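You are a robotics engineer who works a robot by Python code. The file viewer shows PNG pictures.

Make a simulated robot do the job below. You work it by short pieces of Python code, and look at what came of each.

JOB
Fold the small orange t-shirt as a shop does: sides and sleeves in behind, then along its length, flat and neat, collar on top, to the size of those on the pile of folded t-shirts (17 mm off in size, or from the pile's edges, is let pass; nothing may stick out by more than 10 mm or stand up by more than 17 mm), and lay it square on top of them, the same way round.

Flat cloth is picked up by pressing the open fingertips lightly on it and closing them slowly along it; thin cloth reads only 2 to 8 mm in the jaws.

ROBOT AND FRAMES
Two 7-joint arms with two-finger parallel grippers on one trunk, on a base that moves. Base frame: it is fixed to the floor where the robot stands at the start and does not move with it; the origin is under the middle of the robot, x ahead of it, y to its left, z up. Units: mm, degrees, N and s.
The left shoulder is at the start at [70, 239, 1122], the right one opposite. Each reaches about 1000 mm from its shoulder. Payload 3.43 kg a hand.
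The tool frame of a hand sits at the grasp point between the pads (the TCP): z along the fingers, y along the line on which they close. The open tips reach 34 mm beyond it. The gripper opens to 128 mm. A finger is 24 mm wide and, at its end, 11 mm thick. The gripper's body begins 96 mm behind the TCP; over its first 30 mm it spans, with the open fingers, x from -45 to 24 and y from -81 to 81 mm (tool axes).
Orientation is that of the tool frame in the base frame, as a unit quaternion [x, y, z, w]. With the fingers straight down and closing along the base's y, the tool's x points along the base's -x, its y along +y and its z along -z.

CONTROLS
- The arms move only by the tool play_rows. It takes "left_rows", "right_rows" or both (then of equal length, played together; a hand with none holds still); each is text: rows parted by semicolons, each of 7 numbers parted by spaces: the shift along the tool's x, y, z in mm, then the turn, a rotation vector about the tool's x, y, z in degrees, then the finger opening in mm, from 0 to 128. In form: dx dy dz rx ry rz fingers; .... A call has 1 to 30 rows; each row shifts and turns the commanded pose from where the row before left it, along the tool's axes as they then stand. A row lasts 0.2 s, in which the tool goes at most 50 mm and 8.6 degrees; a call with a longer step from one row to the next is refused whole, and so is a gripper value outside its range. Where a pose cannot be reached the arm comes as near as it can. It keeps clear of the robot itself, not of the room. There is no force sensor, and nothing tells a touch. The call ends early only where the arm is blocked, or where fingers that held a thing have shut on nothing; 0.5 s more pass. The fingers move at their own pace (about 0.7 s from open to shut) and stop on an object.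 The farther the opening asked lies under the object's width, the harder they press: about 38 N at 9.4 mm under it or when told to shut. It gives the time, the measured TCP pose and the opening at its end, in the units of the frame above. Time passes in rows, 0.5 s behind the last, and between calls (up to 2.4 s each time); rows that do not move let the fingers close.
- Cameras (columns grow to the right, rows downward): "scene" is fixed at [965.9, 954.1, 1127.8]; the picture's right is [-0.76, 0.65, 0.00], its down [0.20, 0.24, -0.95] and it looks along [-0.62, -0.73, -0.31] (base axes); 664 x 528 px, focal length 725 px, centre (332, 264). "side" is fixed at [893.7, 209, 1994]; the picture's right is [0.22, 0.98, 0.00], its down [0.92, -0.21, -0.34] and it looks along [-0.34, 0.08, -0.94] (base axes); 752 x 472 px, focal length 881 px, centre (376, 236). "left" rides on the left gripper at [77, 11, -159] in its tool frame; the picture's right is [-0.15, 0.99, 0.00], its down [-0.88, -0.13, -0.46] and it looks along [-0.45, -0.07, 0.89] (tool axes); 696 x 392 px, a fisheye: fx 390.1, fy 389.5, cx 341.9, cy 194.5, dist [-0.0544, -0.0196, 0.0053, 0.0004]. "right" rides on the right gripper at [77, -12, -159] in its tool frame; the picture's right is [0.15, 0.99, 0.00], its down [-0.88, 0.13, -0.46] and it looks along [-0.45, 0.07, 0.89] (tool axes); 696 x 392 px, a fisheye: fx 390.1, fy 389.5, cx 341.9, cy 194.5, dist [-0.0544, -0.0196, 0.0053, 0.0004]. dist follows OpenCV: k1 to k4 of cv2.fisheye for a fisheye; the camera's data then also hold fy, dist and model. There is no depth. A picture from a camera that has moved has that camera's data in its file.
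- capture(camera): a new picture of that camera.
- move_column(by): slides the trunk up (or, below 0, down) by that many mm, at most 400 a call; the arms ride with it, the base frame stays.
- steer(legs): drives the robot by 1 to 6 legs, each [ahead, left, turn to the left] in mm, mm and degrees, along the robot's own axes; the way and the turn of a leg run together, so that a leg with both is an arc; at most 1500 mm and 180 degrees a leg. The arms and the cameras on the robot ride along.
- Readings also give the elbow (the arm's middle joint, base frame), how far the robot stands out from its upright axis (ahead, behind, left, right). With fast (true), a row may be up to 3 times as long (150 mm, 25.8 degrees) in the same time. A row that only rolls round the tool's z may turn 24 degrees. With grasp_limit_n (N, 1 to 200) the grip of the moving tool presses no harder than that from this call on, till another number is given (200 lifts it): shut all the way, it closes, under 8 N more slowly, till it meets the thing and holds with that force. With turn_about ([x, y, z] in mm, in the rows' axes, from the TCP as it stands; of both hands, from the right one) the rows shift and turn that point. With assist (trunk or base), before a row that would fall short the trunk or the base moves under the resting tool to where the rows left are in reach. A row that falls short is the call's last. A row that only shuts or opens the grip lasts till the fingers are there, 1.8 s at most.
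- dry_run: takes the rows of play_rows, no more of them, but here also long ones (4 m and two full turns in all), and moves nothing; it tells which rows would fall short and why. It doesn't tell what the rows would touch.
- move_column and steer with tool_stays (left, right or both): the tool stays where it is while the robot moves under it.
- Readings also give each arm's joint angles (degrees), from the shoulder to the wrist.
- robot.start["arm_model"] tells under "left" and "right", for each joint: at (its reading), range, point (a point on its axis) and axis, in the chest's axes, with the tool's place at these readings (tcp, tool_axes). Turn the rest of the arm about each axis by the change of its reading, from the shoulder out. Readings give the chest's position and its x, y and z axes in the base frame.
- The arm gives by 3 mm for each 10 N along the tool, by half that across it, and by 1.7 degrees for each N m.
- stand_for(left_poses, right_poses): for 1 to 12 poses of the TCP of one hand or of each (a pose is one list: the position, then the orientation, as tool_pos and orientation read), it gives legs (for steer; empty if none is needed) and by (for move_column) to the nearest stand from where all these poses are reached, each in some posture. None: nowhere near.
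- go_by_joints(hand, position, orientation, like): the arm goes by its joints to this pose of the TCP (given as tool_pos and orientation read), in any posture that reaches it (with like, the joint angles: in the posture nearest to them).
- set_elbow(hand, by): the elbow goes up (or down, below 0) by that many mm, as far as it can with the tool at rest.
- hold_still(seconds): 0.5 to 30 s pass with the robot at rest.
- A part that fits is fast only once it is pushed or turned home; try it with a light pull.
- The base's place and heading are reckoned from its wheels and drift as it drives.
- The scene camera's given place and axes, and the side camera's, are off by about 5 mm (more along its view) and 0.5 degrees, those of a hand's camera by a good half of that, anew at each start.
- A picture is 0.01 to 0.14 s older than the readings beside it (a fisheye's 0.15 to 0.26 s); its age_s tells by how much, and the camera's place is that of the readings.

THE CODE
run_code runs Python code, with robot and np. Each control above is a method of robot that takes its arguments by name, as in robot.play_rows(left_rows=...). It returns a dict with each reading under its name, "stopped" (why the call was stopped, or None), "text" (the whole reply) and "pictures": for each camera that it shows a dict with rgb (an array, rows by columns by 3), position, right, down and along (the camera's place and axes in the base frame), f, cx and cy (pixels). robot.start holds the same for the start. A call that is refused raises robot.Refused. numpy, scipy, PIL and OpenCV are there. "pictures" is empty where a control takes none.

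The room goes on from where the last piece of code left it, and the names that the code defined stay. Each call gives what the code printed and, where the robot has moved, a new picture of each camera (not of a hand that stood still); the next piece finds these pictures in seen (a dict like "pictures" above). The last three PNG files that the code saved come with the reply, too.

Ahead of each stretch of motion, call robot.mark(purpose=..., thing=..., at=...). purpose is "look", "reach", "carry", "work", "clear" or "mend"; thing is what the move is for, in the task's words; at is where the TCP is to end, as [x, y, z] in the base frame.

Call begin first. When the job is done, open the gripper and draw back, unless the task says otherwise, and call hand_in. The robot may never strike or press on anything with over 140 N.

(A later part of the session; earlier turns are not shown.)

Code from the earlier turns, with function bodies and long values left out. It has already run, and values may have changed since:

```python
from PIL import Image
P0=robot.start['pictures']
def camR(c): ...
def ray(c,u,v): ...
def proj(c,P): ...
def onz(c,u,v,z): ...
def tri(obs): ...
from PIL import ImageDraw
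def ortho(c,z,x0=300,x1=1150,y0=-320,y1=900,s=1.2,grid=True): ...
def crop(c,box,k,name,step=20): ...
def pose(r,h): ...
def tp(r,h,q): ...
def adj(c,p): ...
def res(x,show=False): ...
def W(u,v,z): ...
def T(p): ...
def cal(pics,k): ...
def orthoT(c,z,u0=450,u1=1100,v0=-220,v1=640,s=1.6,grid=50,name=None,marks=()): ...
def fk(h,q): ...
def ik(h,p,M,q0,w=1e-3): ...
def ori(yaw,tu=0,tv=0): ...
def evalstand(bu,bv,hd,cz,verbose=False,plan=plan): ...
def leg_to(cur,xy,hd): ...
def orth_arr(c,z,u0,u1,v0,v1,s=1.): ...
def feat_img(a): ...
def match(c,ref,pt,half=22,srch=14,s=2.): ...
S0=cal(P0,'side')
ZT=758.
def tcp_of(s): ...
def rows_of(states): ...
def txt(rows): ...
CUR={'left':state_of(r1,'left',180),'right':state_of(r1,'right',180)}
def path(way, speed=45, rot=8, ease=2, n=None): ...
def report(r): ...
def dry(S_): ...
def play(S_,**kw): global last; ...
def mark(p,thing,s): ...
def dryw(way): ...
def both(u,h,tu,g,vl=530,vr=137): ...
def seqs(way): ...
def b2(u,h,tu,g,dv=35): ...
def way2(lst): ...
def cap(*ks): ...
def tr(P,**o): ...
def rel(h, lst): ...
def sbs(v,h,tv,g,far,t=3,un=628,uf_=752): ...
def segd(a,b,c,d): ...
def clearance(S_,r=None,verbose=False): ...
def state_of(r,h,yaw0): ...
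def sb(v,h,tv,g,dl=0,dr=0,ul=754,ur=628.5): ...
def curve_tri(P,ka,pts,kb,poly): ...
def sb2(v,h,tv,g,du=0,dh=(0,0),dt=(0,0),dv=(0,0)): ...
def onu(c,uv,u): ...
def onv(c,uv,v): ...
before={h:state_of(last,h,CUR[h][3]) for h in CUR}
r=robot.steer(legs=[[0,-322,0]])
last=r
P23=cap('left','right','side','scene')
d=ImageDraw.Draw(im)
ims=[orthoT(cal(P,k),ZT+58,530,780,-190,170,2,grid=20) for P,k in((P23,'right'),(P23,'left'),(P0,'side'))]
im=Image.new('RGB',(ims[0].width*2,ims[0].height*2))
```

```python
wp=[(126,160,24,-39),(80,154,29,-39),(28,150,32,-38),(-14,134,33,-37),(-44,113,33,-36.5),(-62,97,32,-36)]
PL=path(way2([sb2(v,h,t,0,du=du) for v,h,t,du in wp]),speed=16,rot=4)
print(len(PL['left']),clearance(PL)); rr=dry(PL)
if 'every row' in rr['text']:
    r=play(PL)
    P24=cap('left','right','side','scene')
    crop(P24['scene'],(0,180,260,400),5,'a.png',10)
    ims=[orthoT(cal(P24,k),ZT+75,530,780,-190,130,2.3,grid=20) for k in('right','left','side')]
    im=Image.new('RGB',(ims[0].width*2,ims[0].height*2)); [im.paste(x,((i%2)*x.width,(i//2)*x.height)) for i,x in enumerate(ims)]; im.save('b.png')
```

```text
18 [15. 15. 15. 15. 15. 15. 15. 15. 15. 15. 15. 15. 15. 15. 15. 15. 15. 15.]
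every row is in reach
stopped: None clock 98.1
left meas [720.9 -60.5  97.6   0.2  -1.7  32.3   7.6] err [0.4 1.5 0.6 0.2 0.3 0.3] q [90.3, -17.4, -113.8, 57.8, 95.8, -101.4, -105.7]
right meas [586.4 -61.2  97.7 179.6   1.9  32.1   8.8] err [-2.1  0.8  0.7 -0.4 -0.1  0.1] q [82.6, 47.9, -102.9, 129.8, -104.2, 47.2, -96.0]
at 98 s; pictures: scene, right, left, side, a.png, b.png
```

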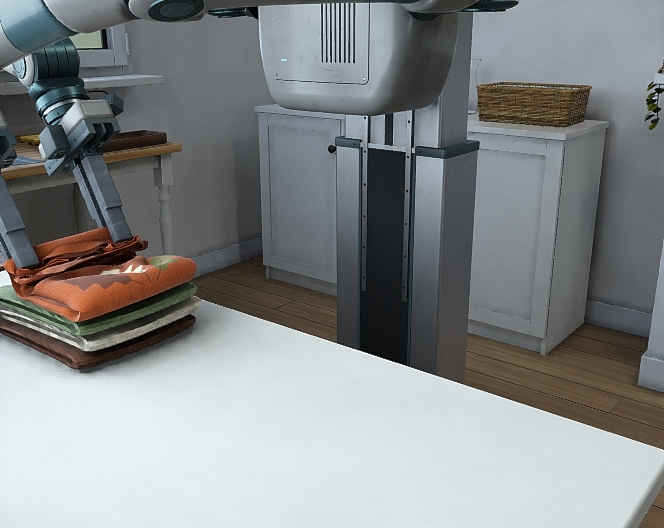

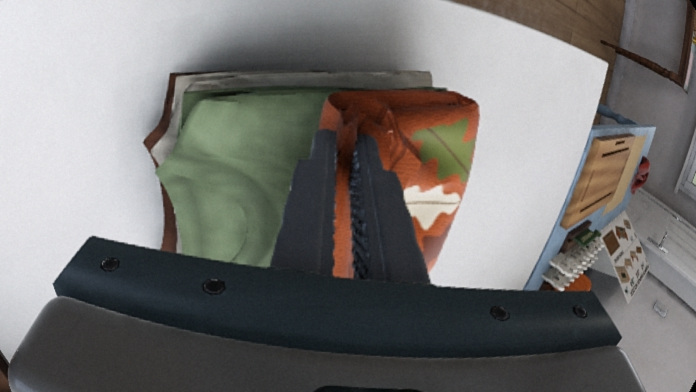

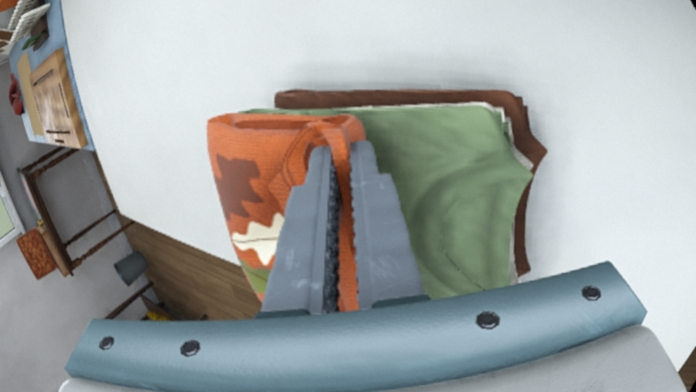

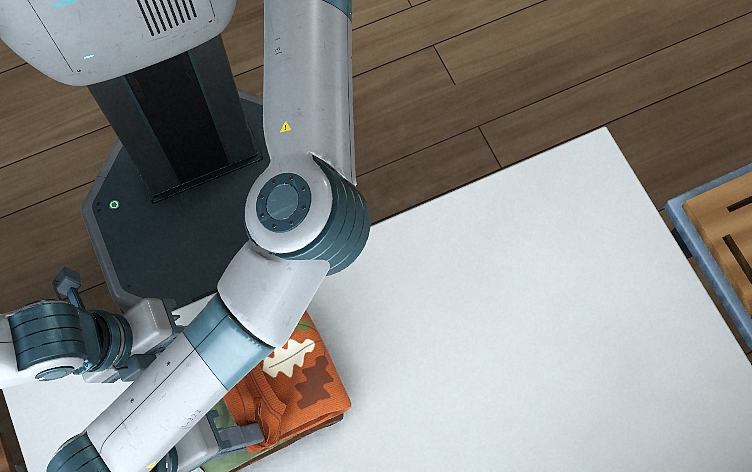

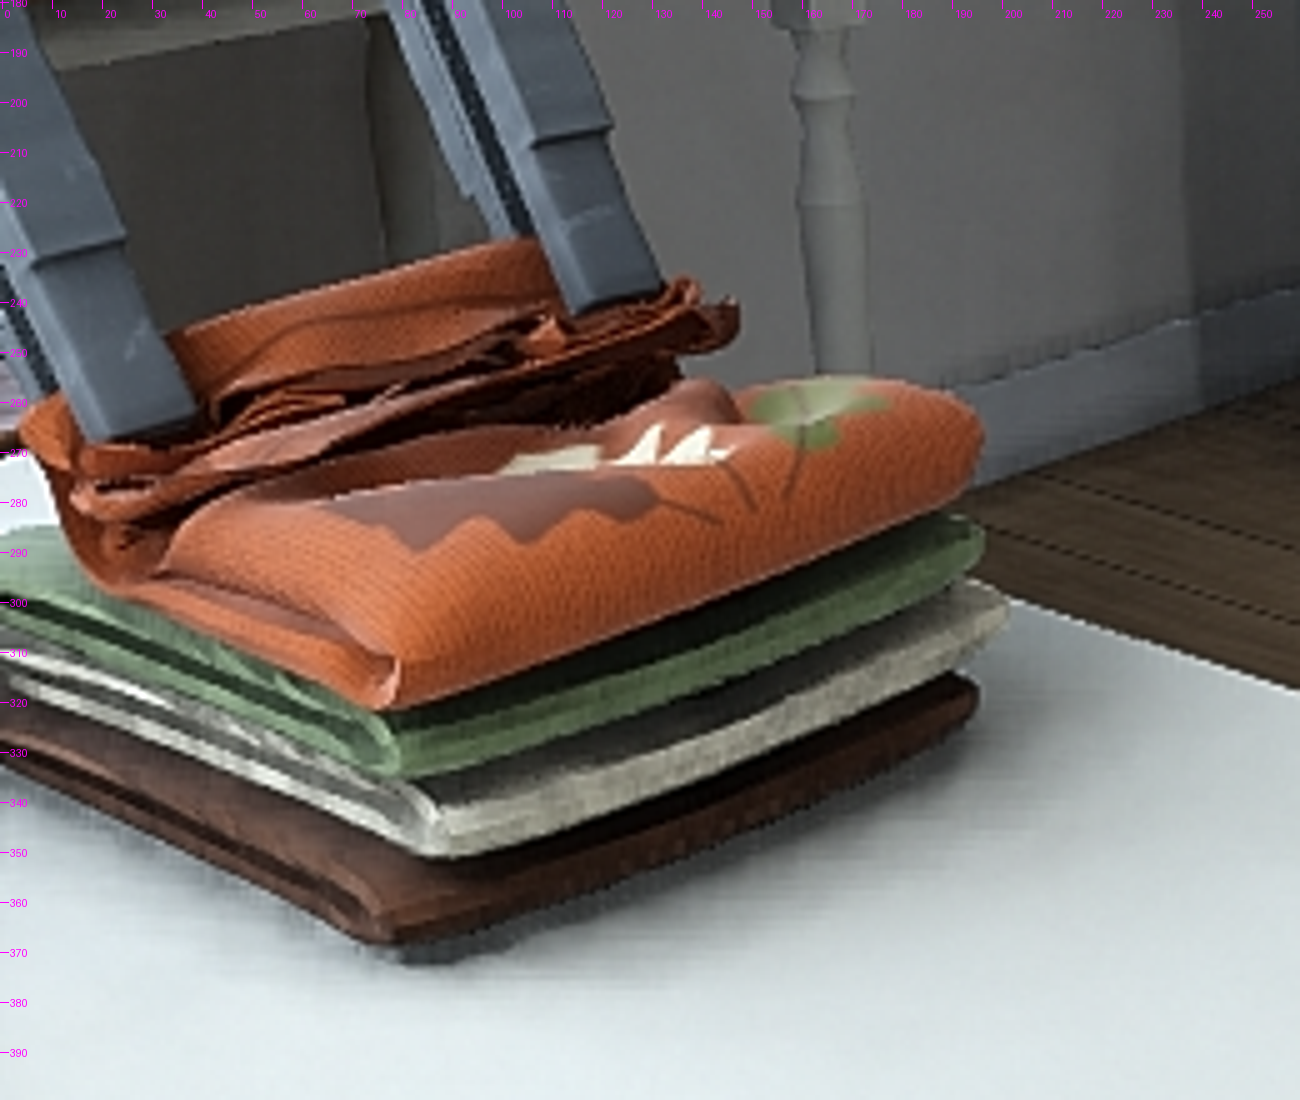

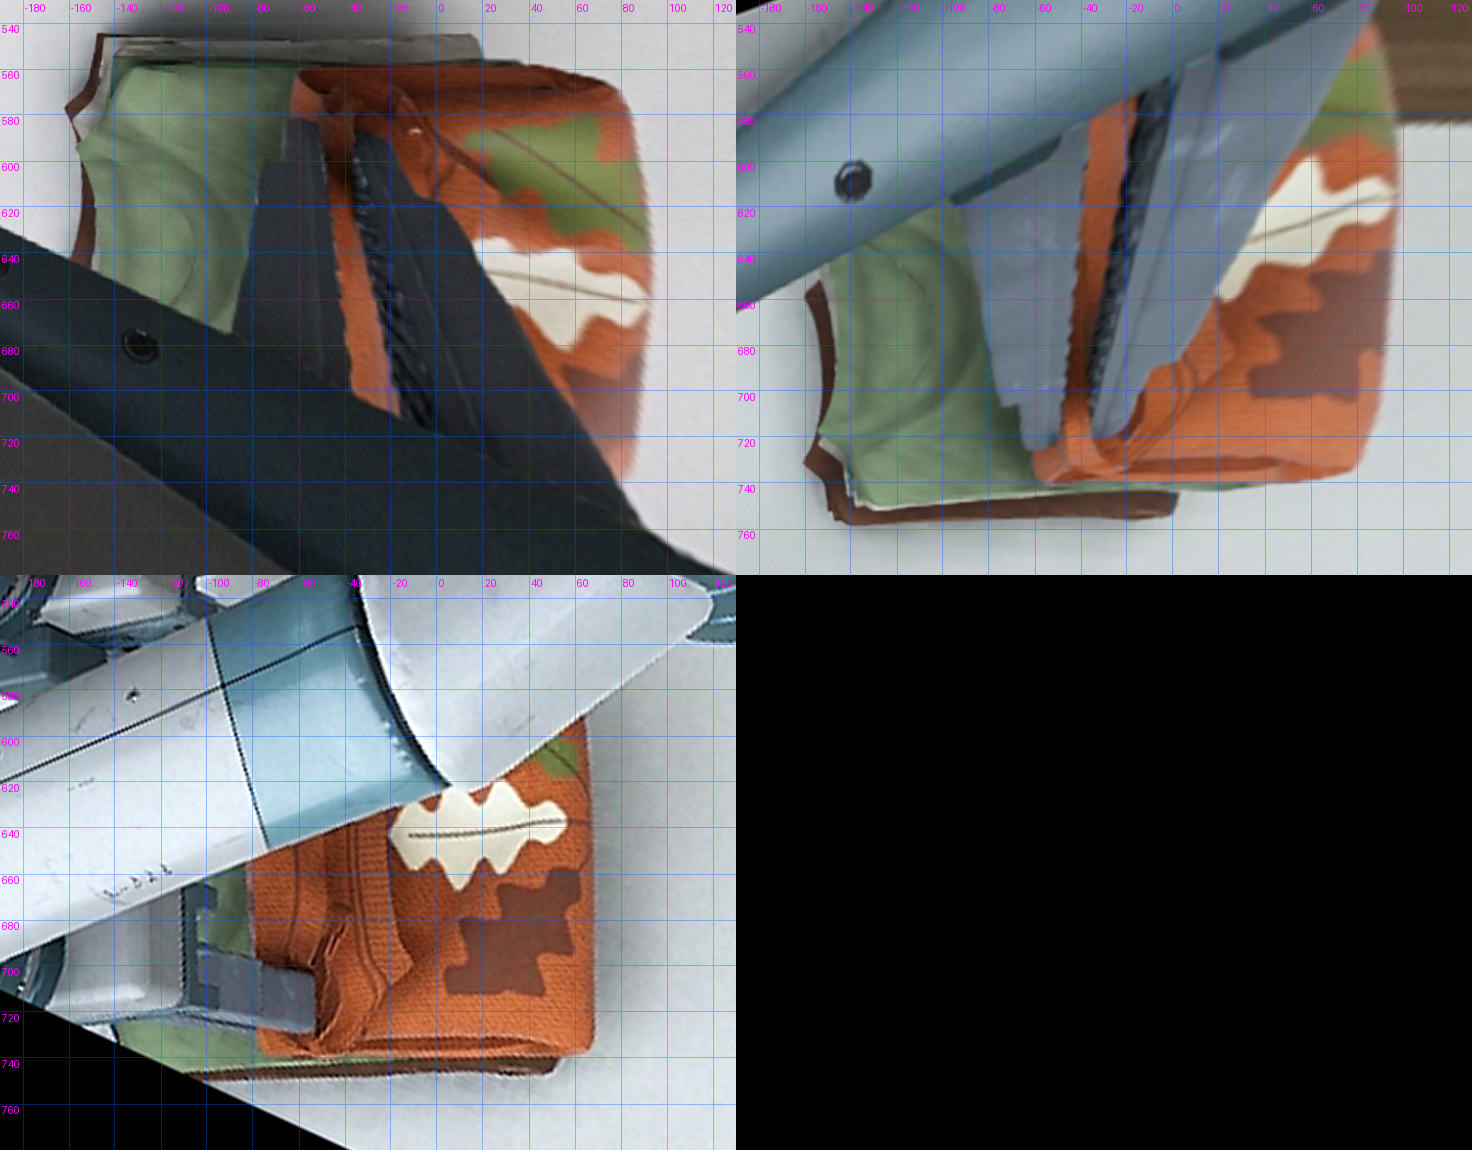

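```python
wp=[(-67,93,32),(-72,88,32),(-76,84,32),(-78,82,32)]
S_=seqs(way2([sb2(v,h,t,0,du=-35.5) for v,h,t in wp])); rr=dry(S_)
if 'every row' in rr['text']:
    r=play(S_)
    P25=cap('left','right','side','scene')
    crop(P25['scene'],(0,200,240,380),6,'a.png',10)
    orthoT(cal(P25,'side'),ZT+78,540,780,-130,110,4.5,grid=20,name='b.png')
```

```text
every row is in reach
stopped: None clock 102.1
left meas [720.7 -76.1  83.5   0.2  -1.7  32.6   8. ] err [-0.3  1.9  1.5  0.2  0.3  0.6] q [88.0, -20.5, -114.6, 52.2, 94.7, -101.5, -107.7]
right meas [586.6 -76.9  83.  179.6   2.   32.5   8.8] err [-2.4  1.1  1.  -0.4 -0.   0.5] q [81.9, 50.0, -104.9, 128.8, -104.2, 44.8, -99.4]
at 102 s; pictures: scene, right, left, side, a.png, b.png
```

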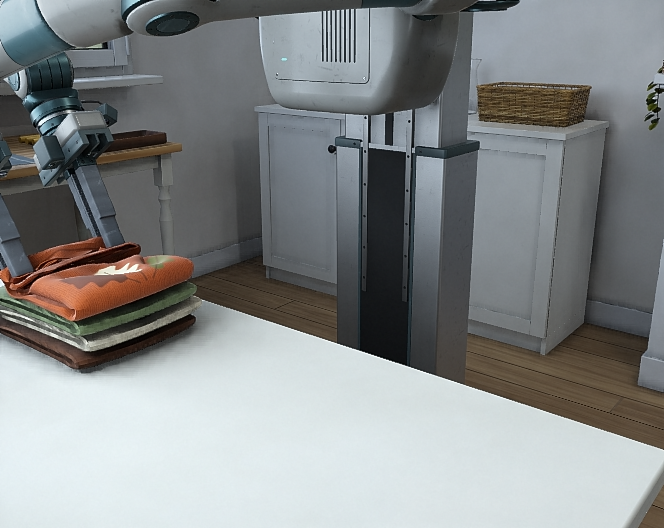

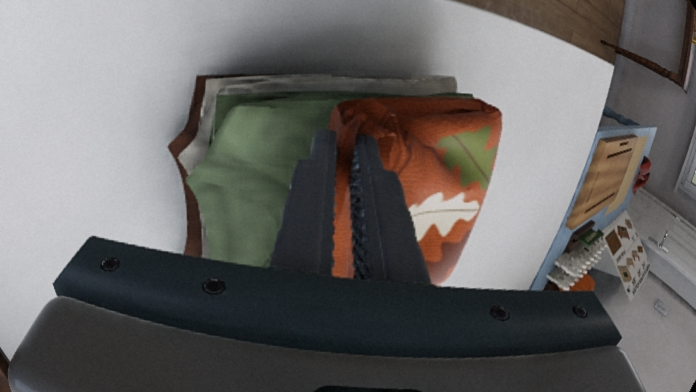

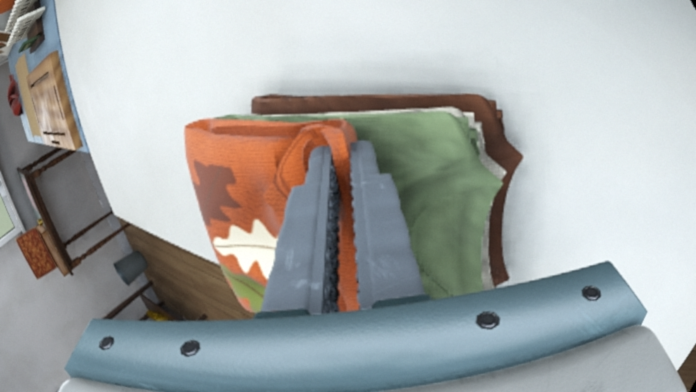

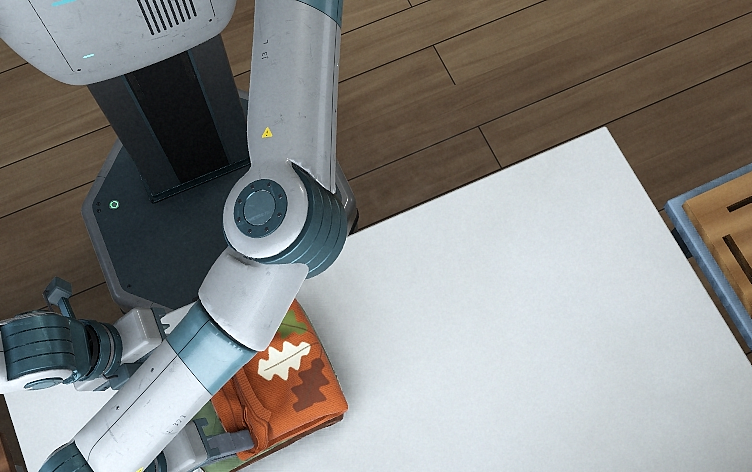

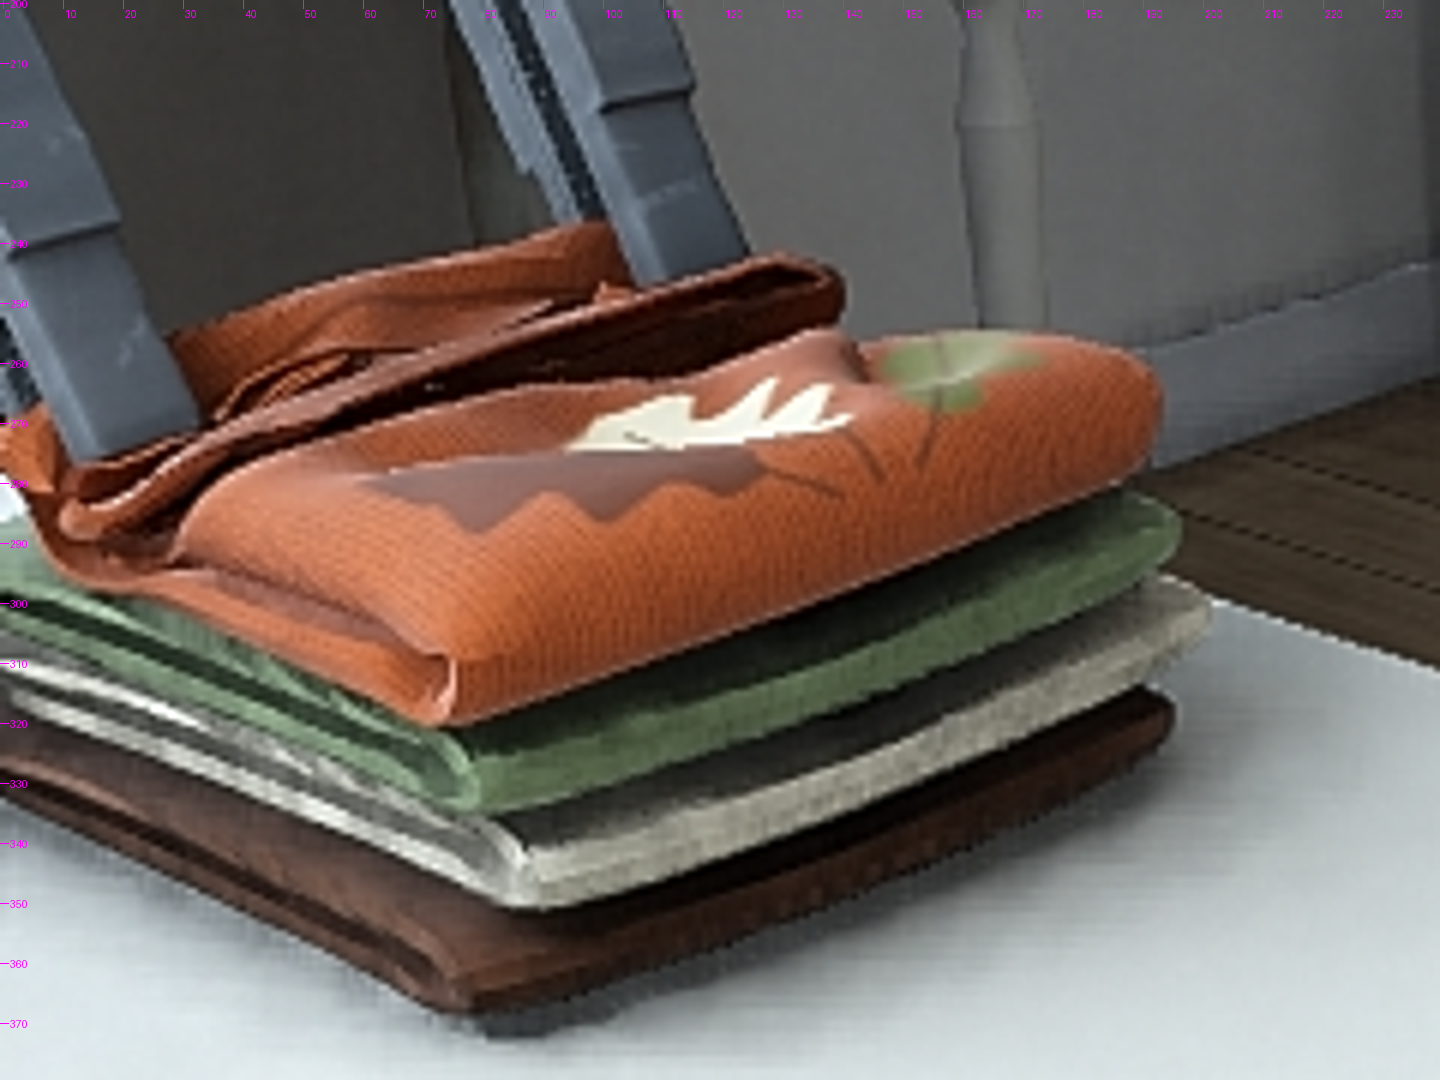

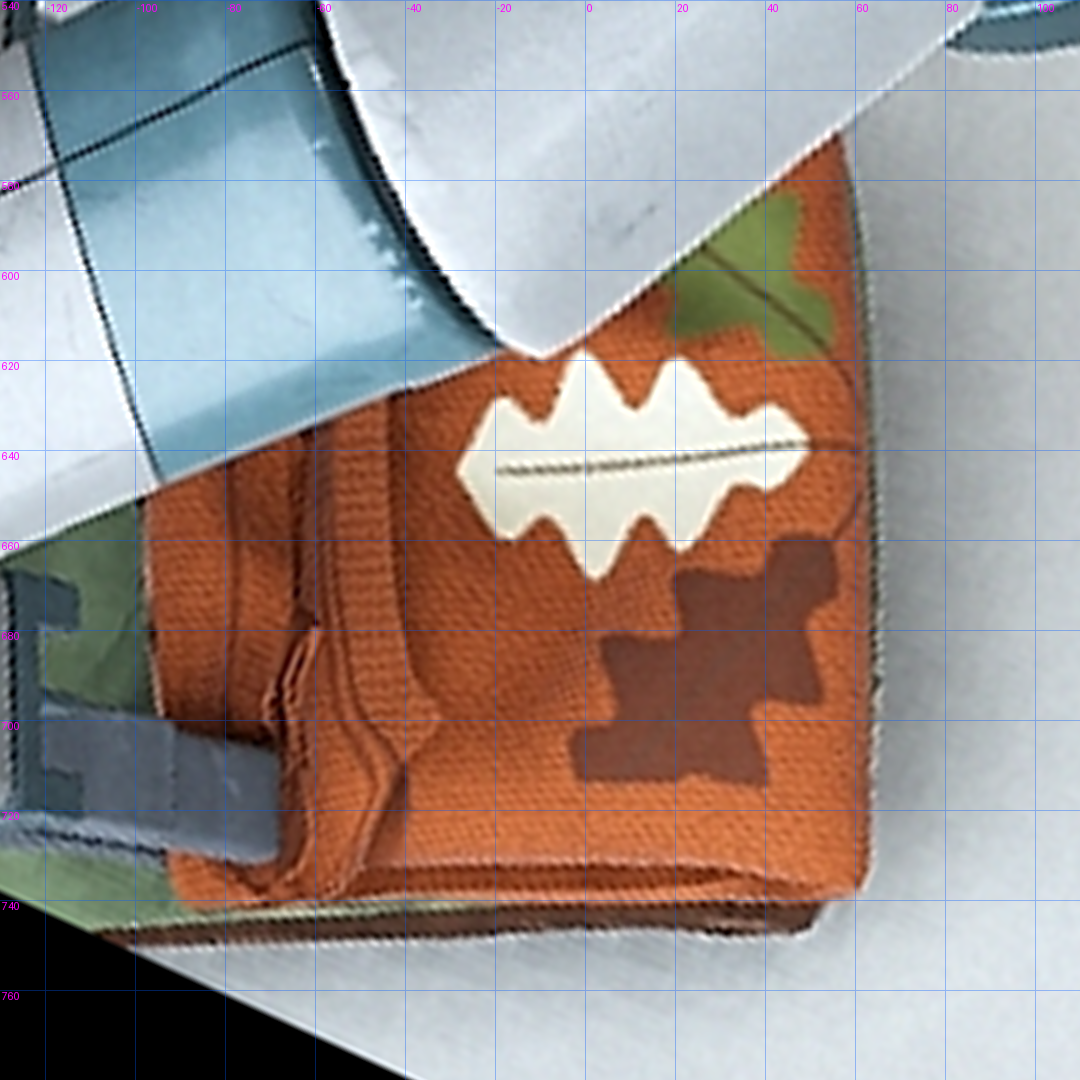

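```python
wp=[(-81,82,30,18),(-85,83,27,28),(-90,86,24,36),(-95,94,20,44),(-98,107,15,48),(-98,122,10,50),(-94,136,5,50),(-86,146,0,50)]
S_=seqs(way2([sb2(v,h,t,g,du=-35.5) for v,h,t,g in wp])); rr=dry(S_)
if 'every row' in rr['text']:
    mark('clear','folded orange t-shirt',S_['left'][-1]); r=play(S_)
    P26=cap('left','right','side','scene')
    crop(P26['scene'],(0,200,240,380),6,'a.png',10)
    crop(P26['left'],(120,50,500,320),4,'b.png'); crop(P26['right'],(200,40,580,290),4,'c.png')
```

```text
every row is in reach
stopped: None clock 107.5
left meas [721.  -84.5 147.3   0.2  -2.   -0.   50.8] err [ 0.   1.5  1.3  0.2  0.  -0. ] q [93.2, 2.7, -99.4, 82.1, 96.1, -81.6, -101.1]
right meas [586.5 -85.  146.4 179.6   1.7   0.   50.8] err [-2.5  1.   0.4 -0.4 -0.3  0. ] q [98.6, 29.4, -105.9, 128.1, -93.2, 76.5, -81.4]
at 108 s; pictures: scene, right, left, side, a.png, b.png, c.png
```

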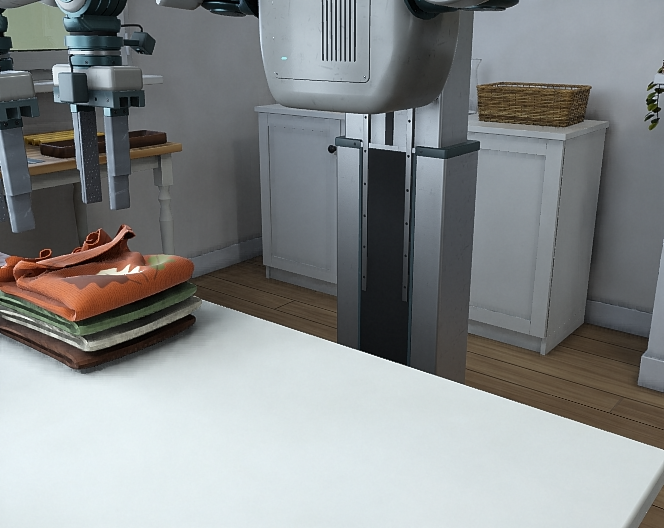

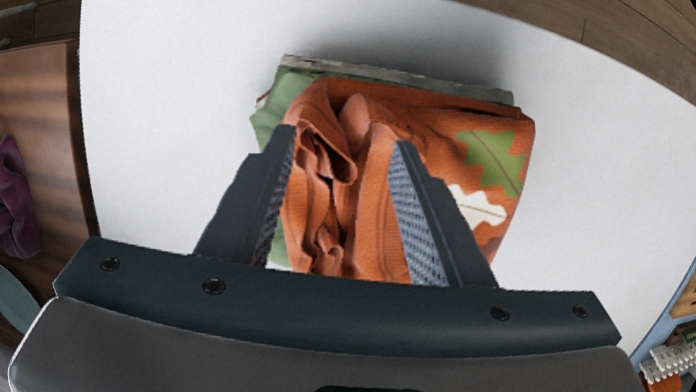

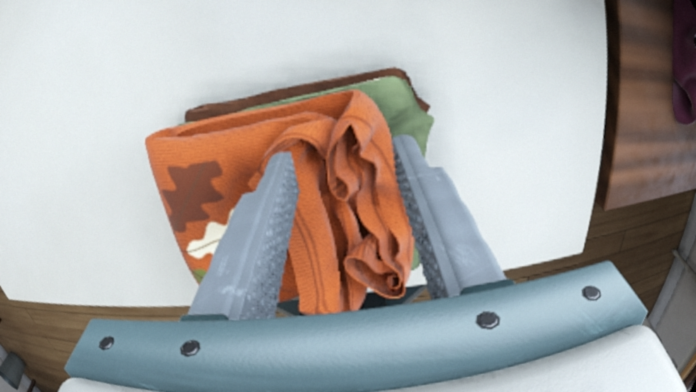

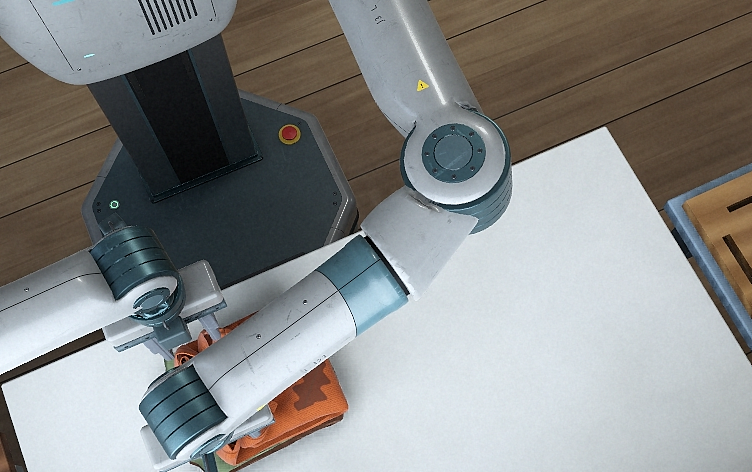

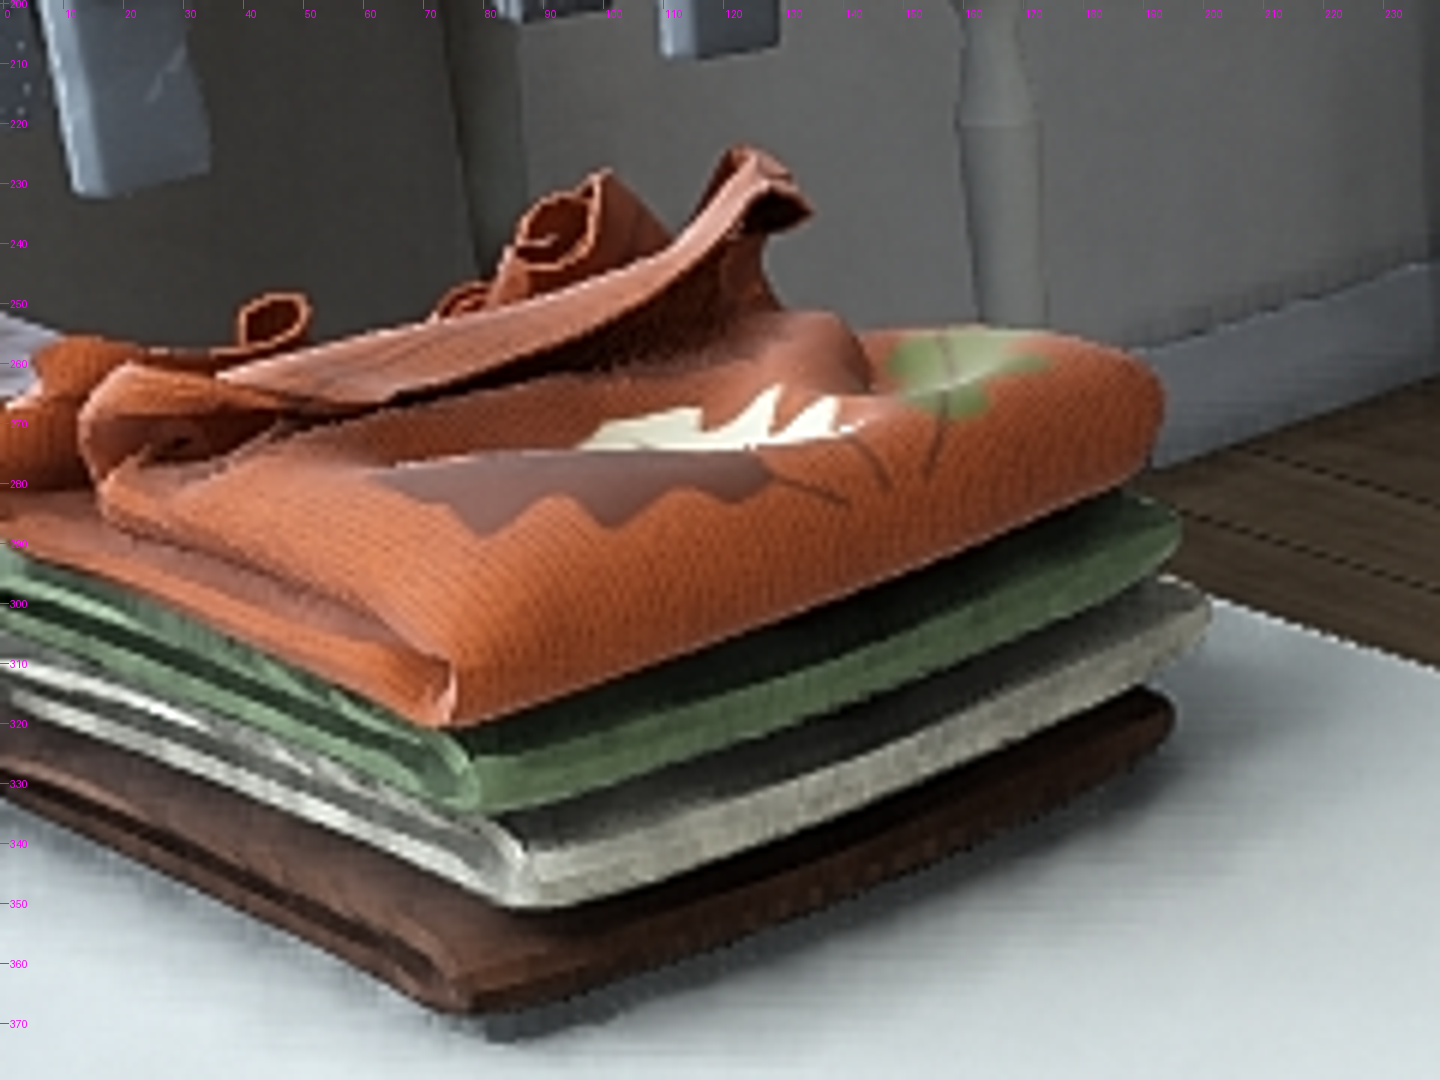

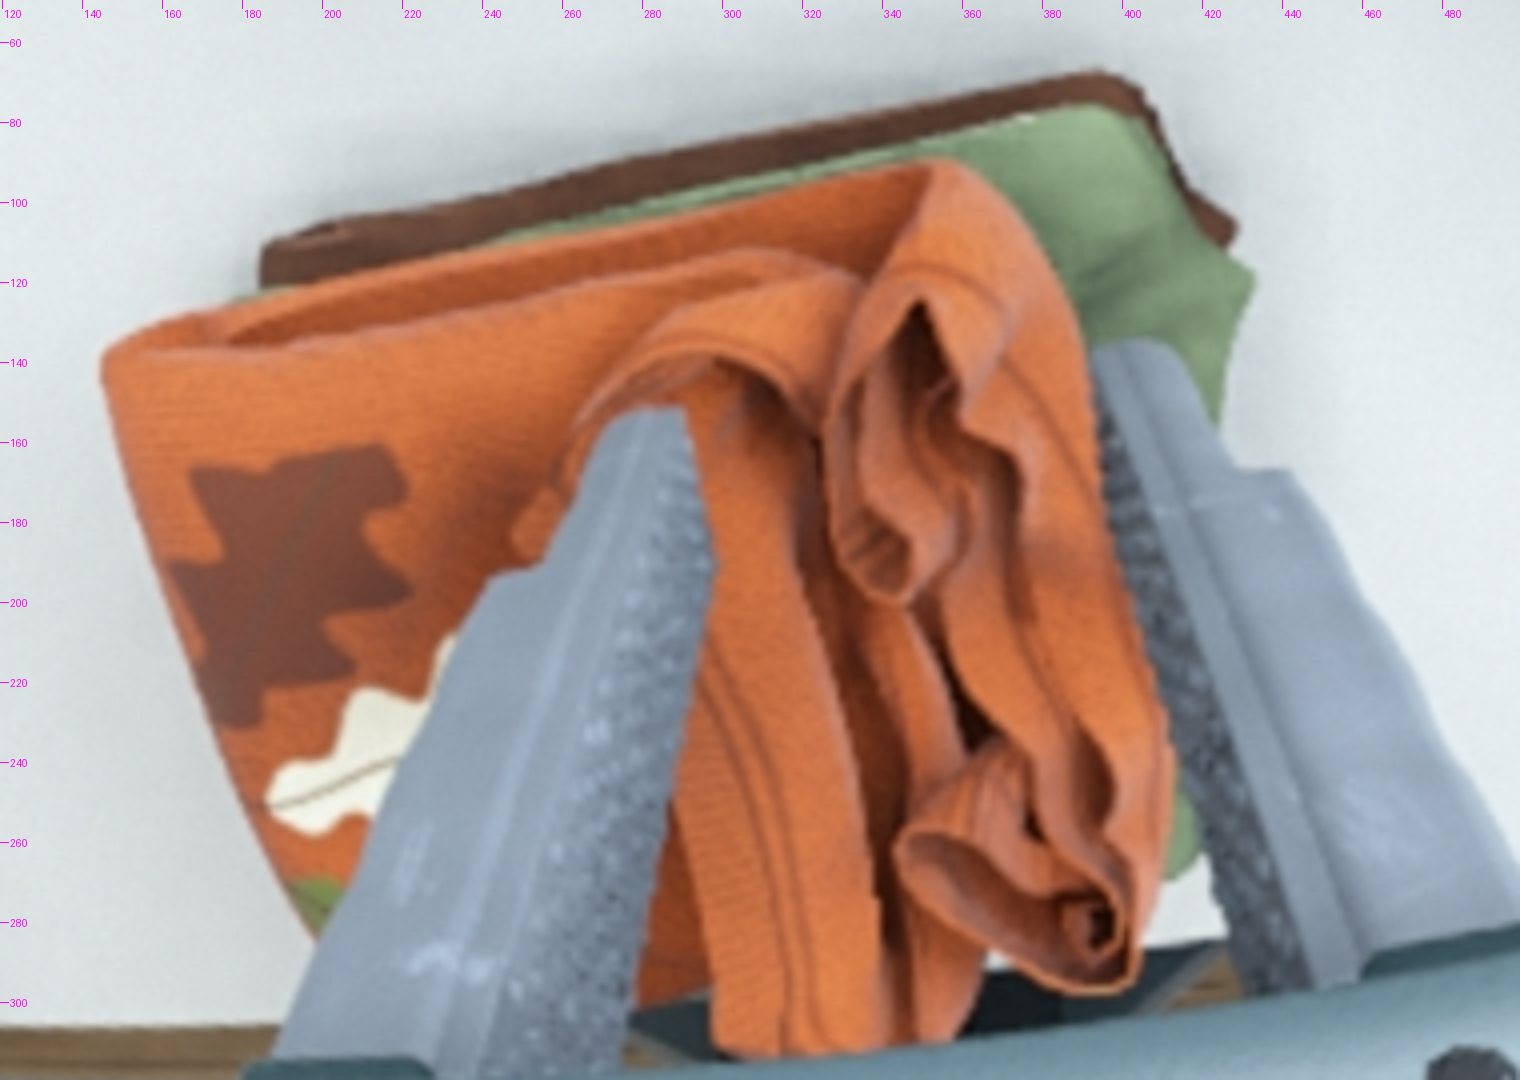

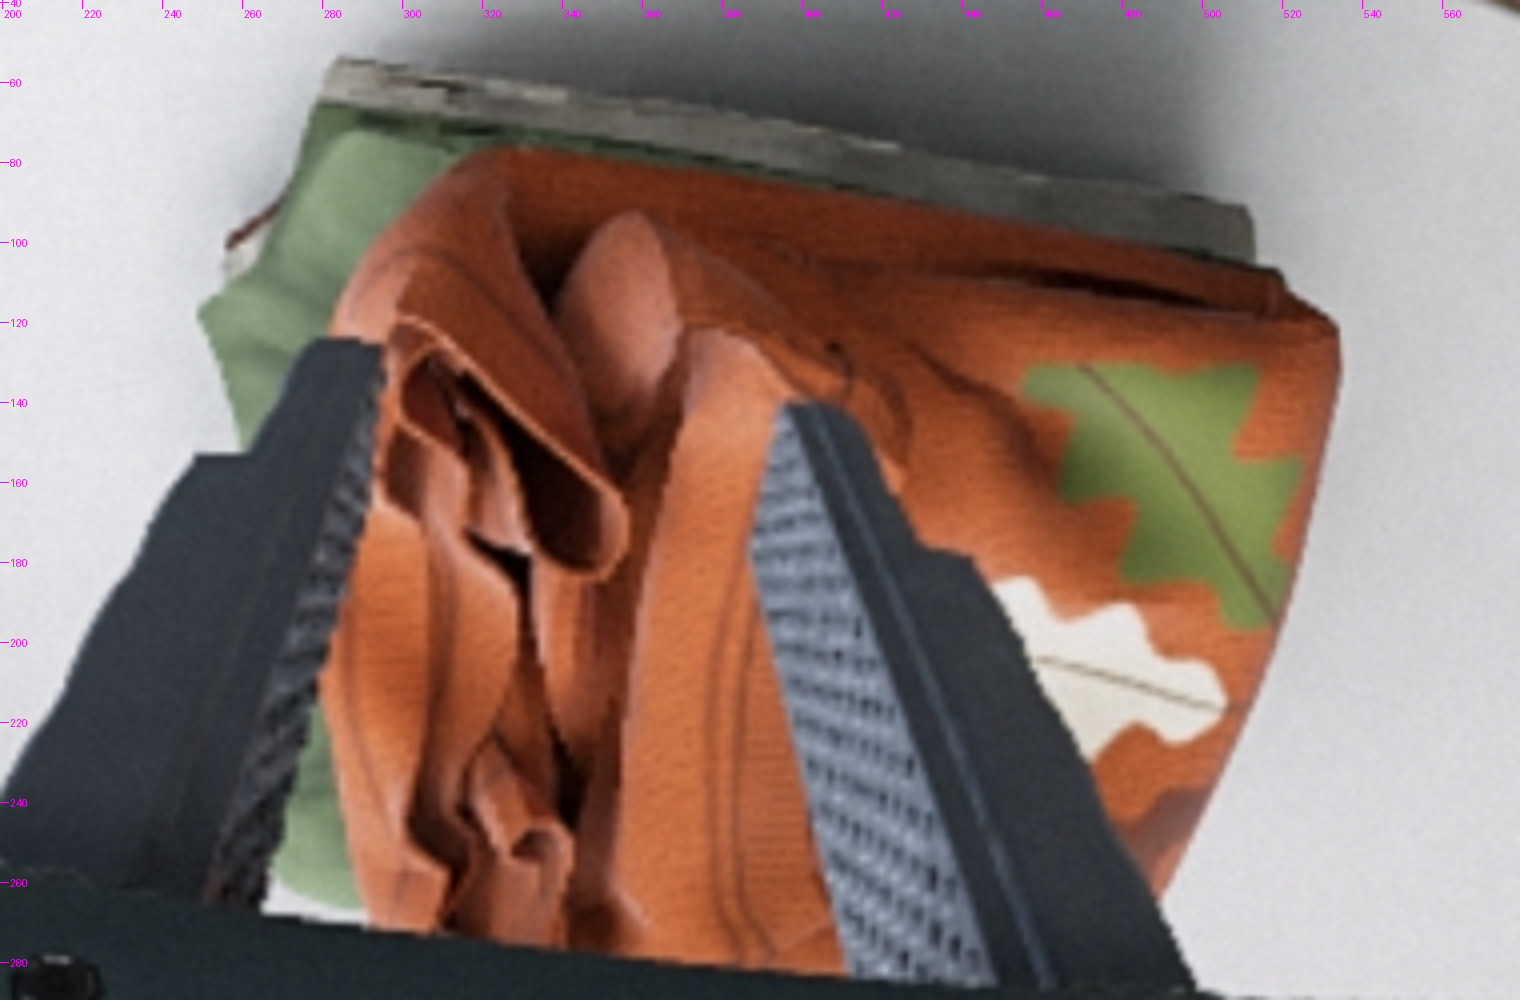

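```python
print('near hem flap seam end',tr(P26,right=(352,177),left=(344,263),scene=(86,241)))
print('near hem corner',tr(P26,right=(299,120),left=(402,296),scene=(100,228)))
print('far hem flap seam end',tr(P26,right=(335,246),left=(340,197),scene=(49,251)))
print('far hem corner',tr(P26,left=(349,123),scene=(0,267)))
print('collar near tip',tr(P26,right=(425,160),scene=(135,234)))
print('near shoulder corner',tr(P26,right=(378,122),scene=(123,224)))
print('collar far tip',tr(P26,left=(247,184),scene=(65,266)))
print('far shoulder corner',tr(P26,left=(297,137),scene=(20,261)))
print('white leaf stem',tr(P26,left=(186,250),right=(506,216),scene=(141,271)))
for z in (70,90,105):
    ims=[orthoT(cal(P26,k),ZT+z,545,765,-170,80,2.9,grid=20) for k in('right','left')]
    im=Image.new('RGB',(ims[0].width*2,ims[0].height)); [im.paste(x,(i*x.width,0)) for i,x in enumerate(ims)]; im.save(f'z{z}.png')
```

```text
near hem flap seam end (array([624.6, -73.7, 106.8]), [4.2, 2.9, 5.2])
near hem corner (array([ 583.7, -111.9,  109.5]), [0.4, 0.4, 0.6])
far hem flap seam end (array([679.6, -77.1, 106.3]), [1.0, 0.9, 1.1])
far hem corner (array([732.2, -90.8,  99.1]), [5.0, 5.0])
collar near tip (array([592.5, -28.9, 118. ]), [4.1, 4.1])
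near shoulder corner (array([576.1, -66.4, 121.2]), [1.5, 1.5])
collar far tip (array([697.8, -15.8, 104.6]), [0.2, 0.2])
far shoulder corner (array([728.2, -57.3, 110.6]), [1.2, 1.2])
white leaf stem (array([643. ,  54.1,  97.3]), [1.5, 1.9, 1.5])
at 108 s; pictures: z70.png, z90.png, z105.png
```

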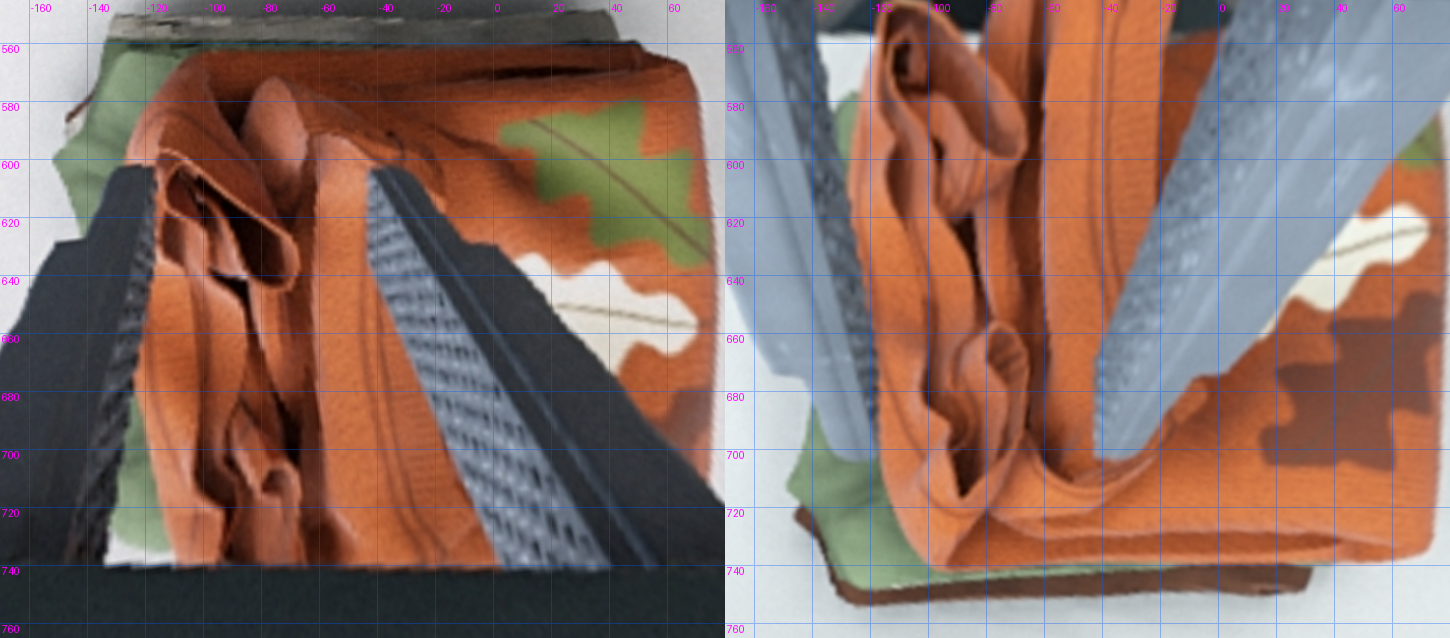

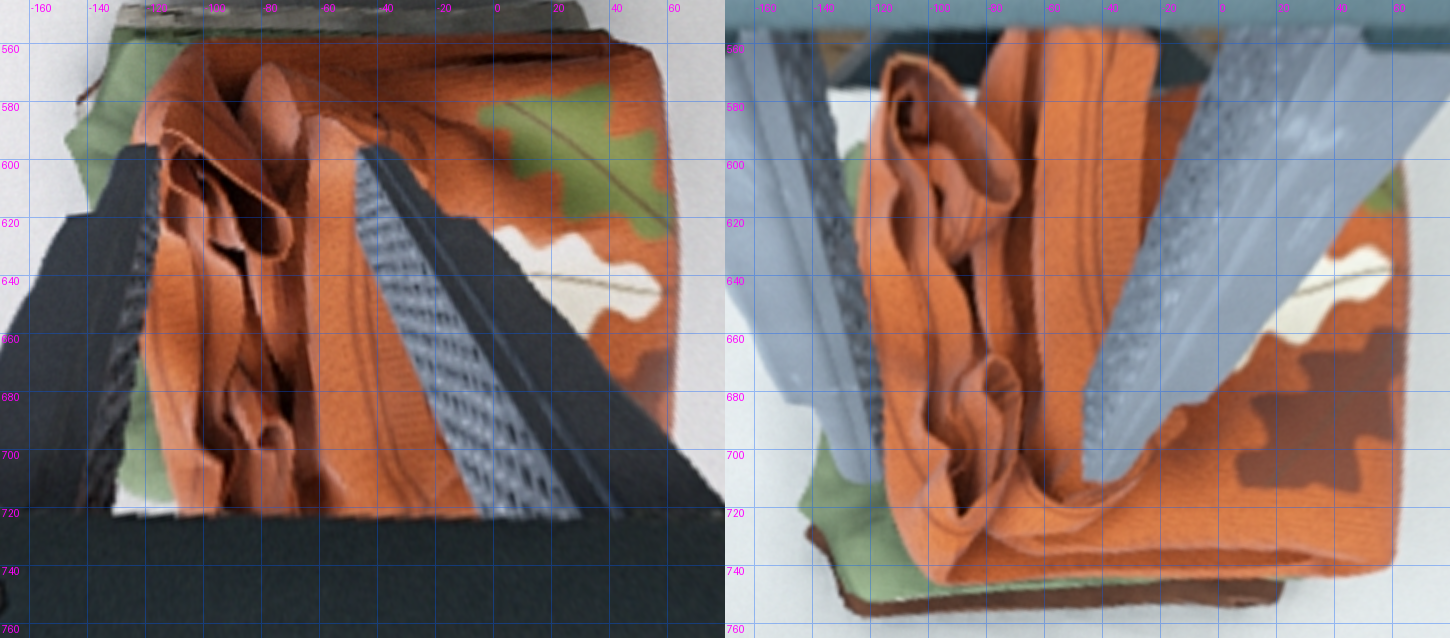

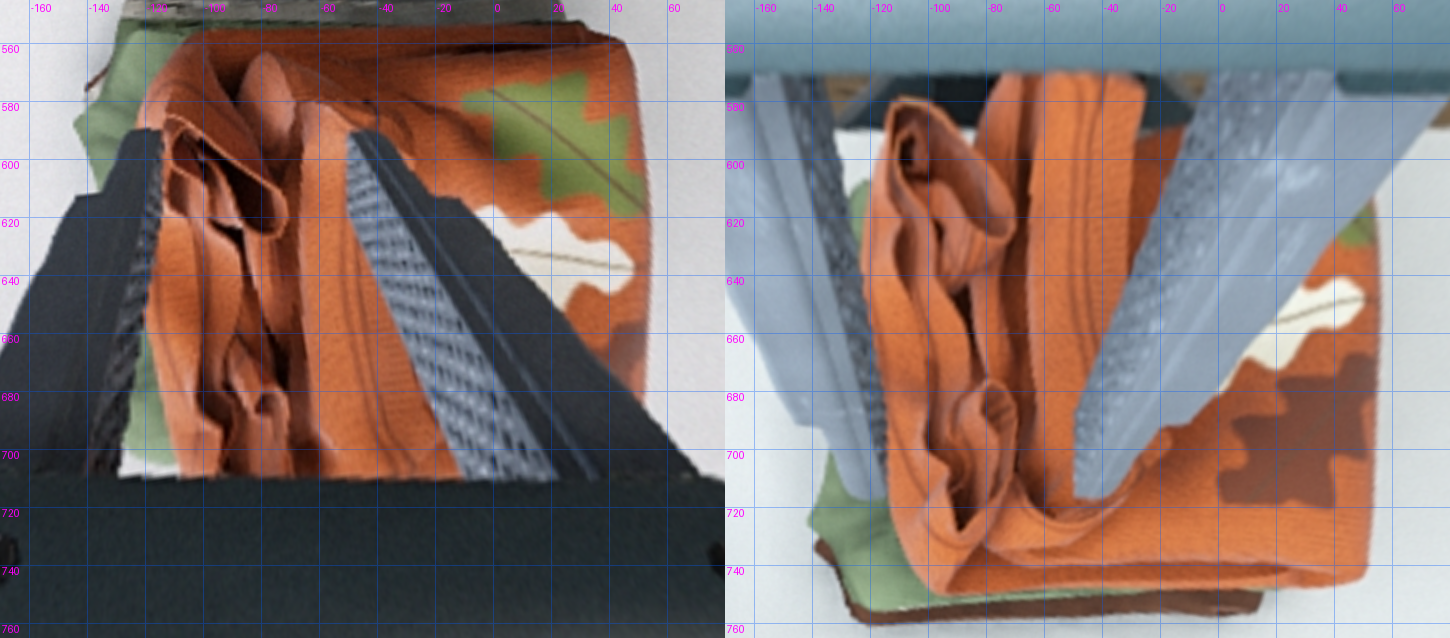

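```python
def sb3(vl,vr,h,g,ul=712,ur=599,tv=0,t=3,hr=None): return (ul,vl-1.5,h,0,-t,tv,g),(ur+2.3,vr-1,h if hr is None else hr,180,t,tv,g)
lst=[sb3(-76,-80,141,34,718,591,t=2.3),sb3(-66,-74,134,18,715,596,t=2.7),sb3(-59,-70,126,0),sb3(-58,-69,116,0),sb3(-58,-69,104,0),sb3(-59,-70,95,0),sb3(-64,-73,92,0),sb3(-73,-79,91,0),sb3(-84,-88,91,0),sb3(-95,-98,91,0),sb3(-106,-108,89,0),sb3(-116,-118,85,0),sb3(-124,-126,79,0),sb3(-129,-131,73,0),sb3(-131,-133,69,0)]
S_=seqs(way2(lst)); print(clearance(S_)); rr=dry(S_)
if 'every row' in rr['text']:
    mark('work','folded orange t-shirt: smooth the hem flat',S_['left'][-1]); r=play(S_)
    P27=cap('left','right','side','scene')
    crop(P27['scene'],(0,200,240,380),6,'a.png',10)
    crop(P27['left'],(80,50,460,320),4,'b.png'); crop(P27['right'],(240,40,620,290),4,'c.png')
```

```text
[15. 10.  6.  3.  3.  3.  3.  3.  3.  3.  3.  3.  3.  3.  3.  3.]
every row is in reach
stopped: None clock 111.1
left meas [ 712.9 -130.5   71.     0.2   -2.7    0.4    0. ] err [0.9 2.  2.  0.2 0.3 0.4] q [87.1, -4.6, -103.2, 73.6, 93.2, -77.6, -101.8]
right meas [ 598.2 -132.4   70.1  179.6    2.6   -0.1    0. ] err [-3.1  1.6  1.1 -0.4 -0.4 -0.1] q [92.2, 35.1, -112.3, 127.0, -104.6, 72.5, -85.5]
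at 111 s; pictures: scene, right, left, side, a.png, b.png, c.png
```

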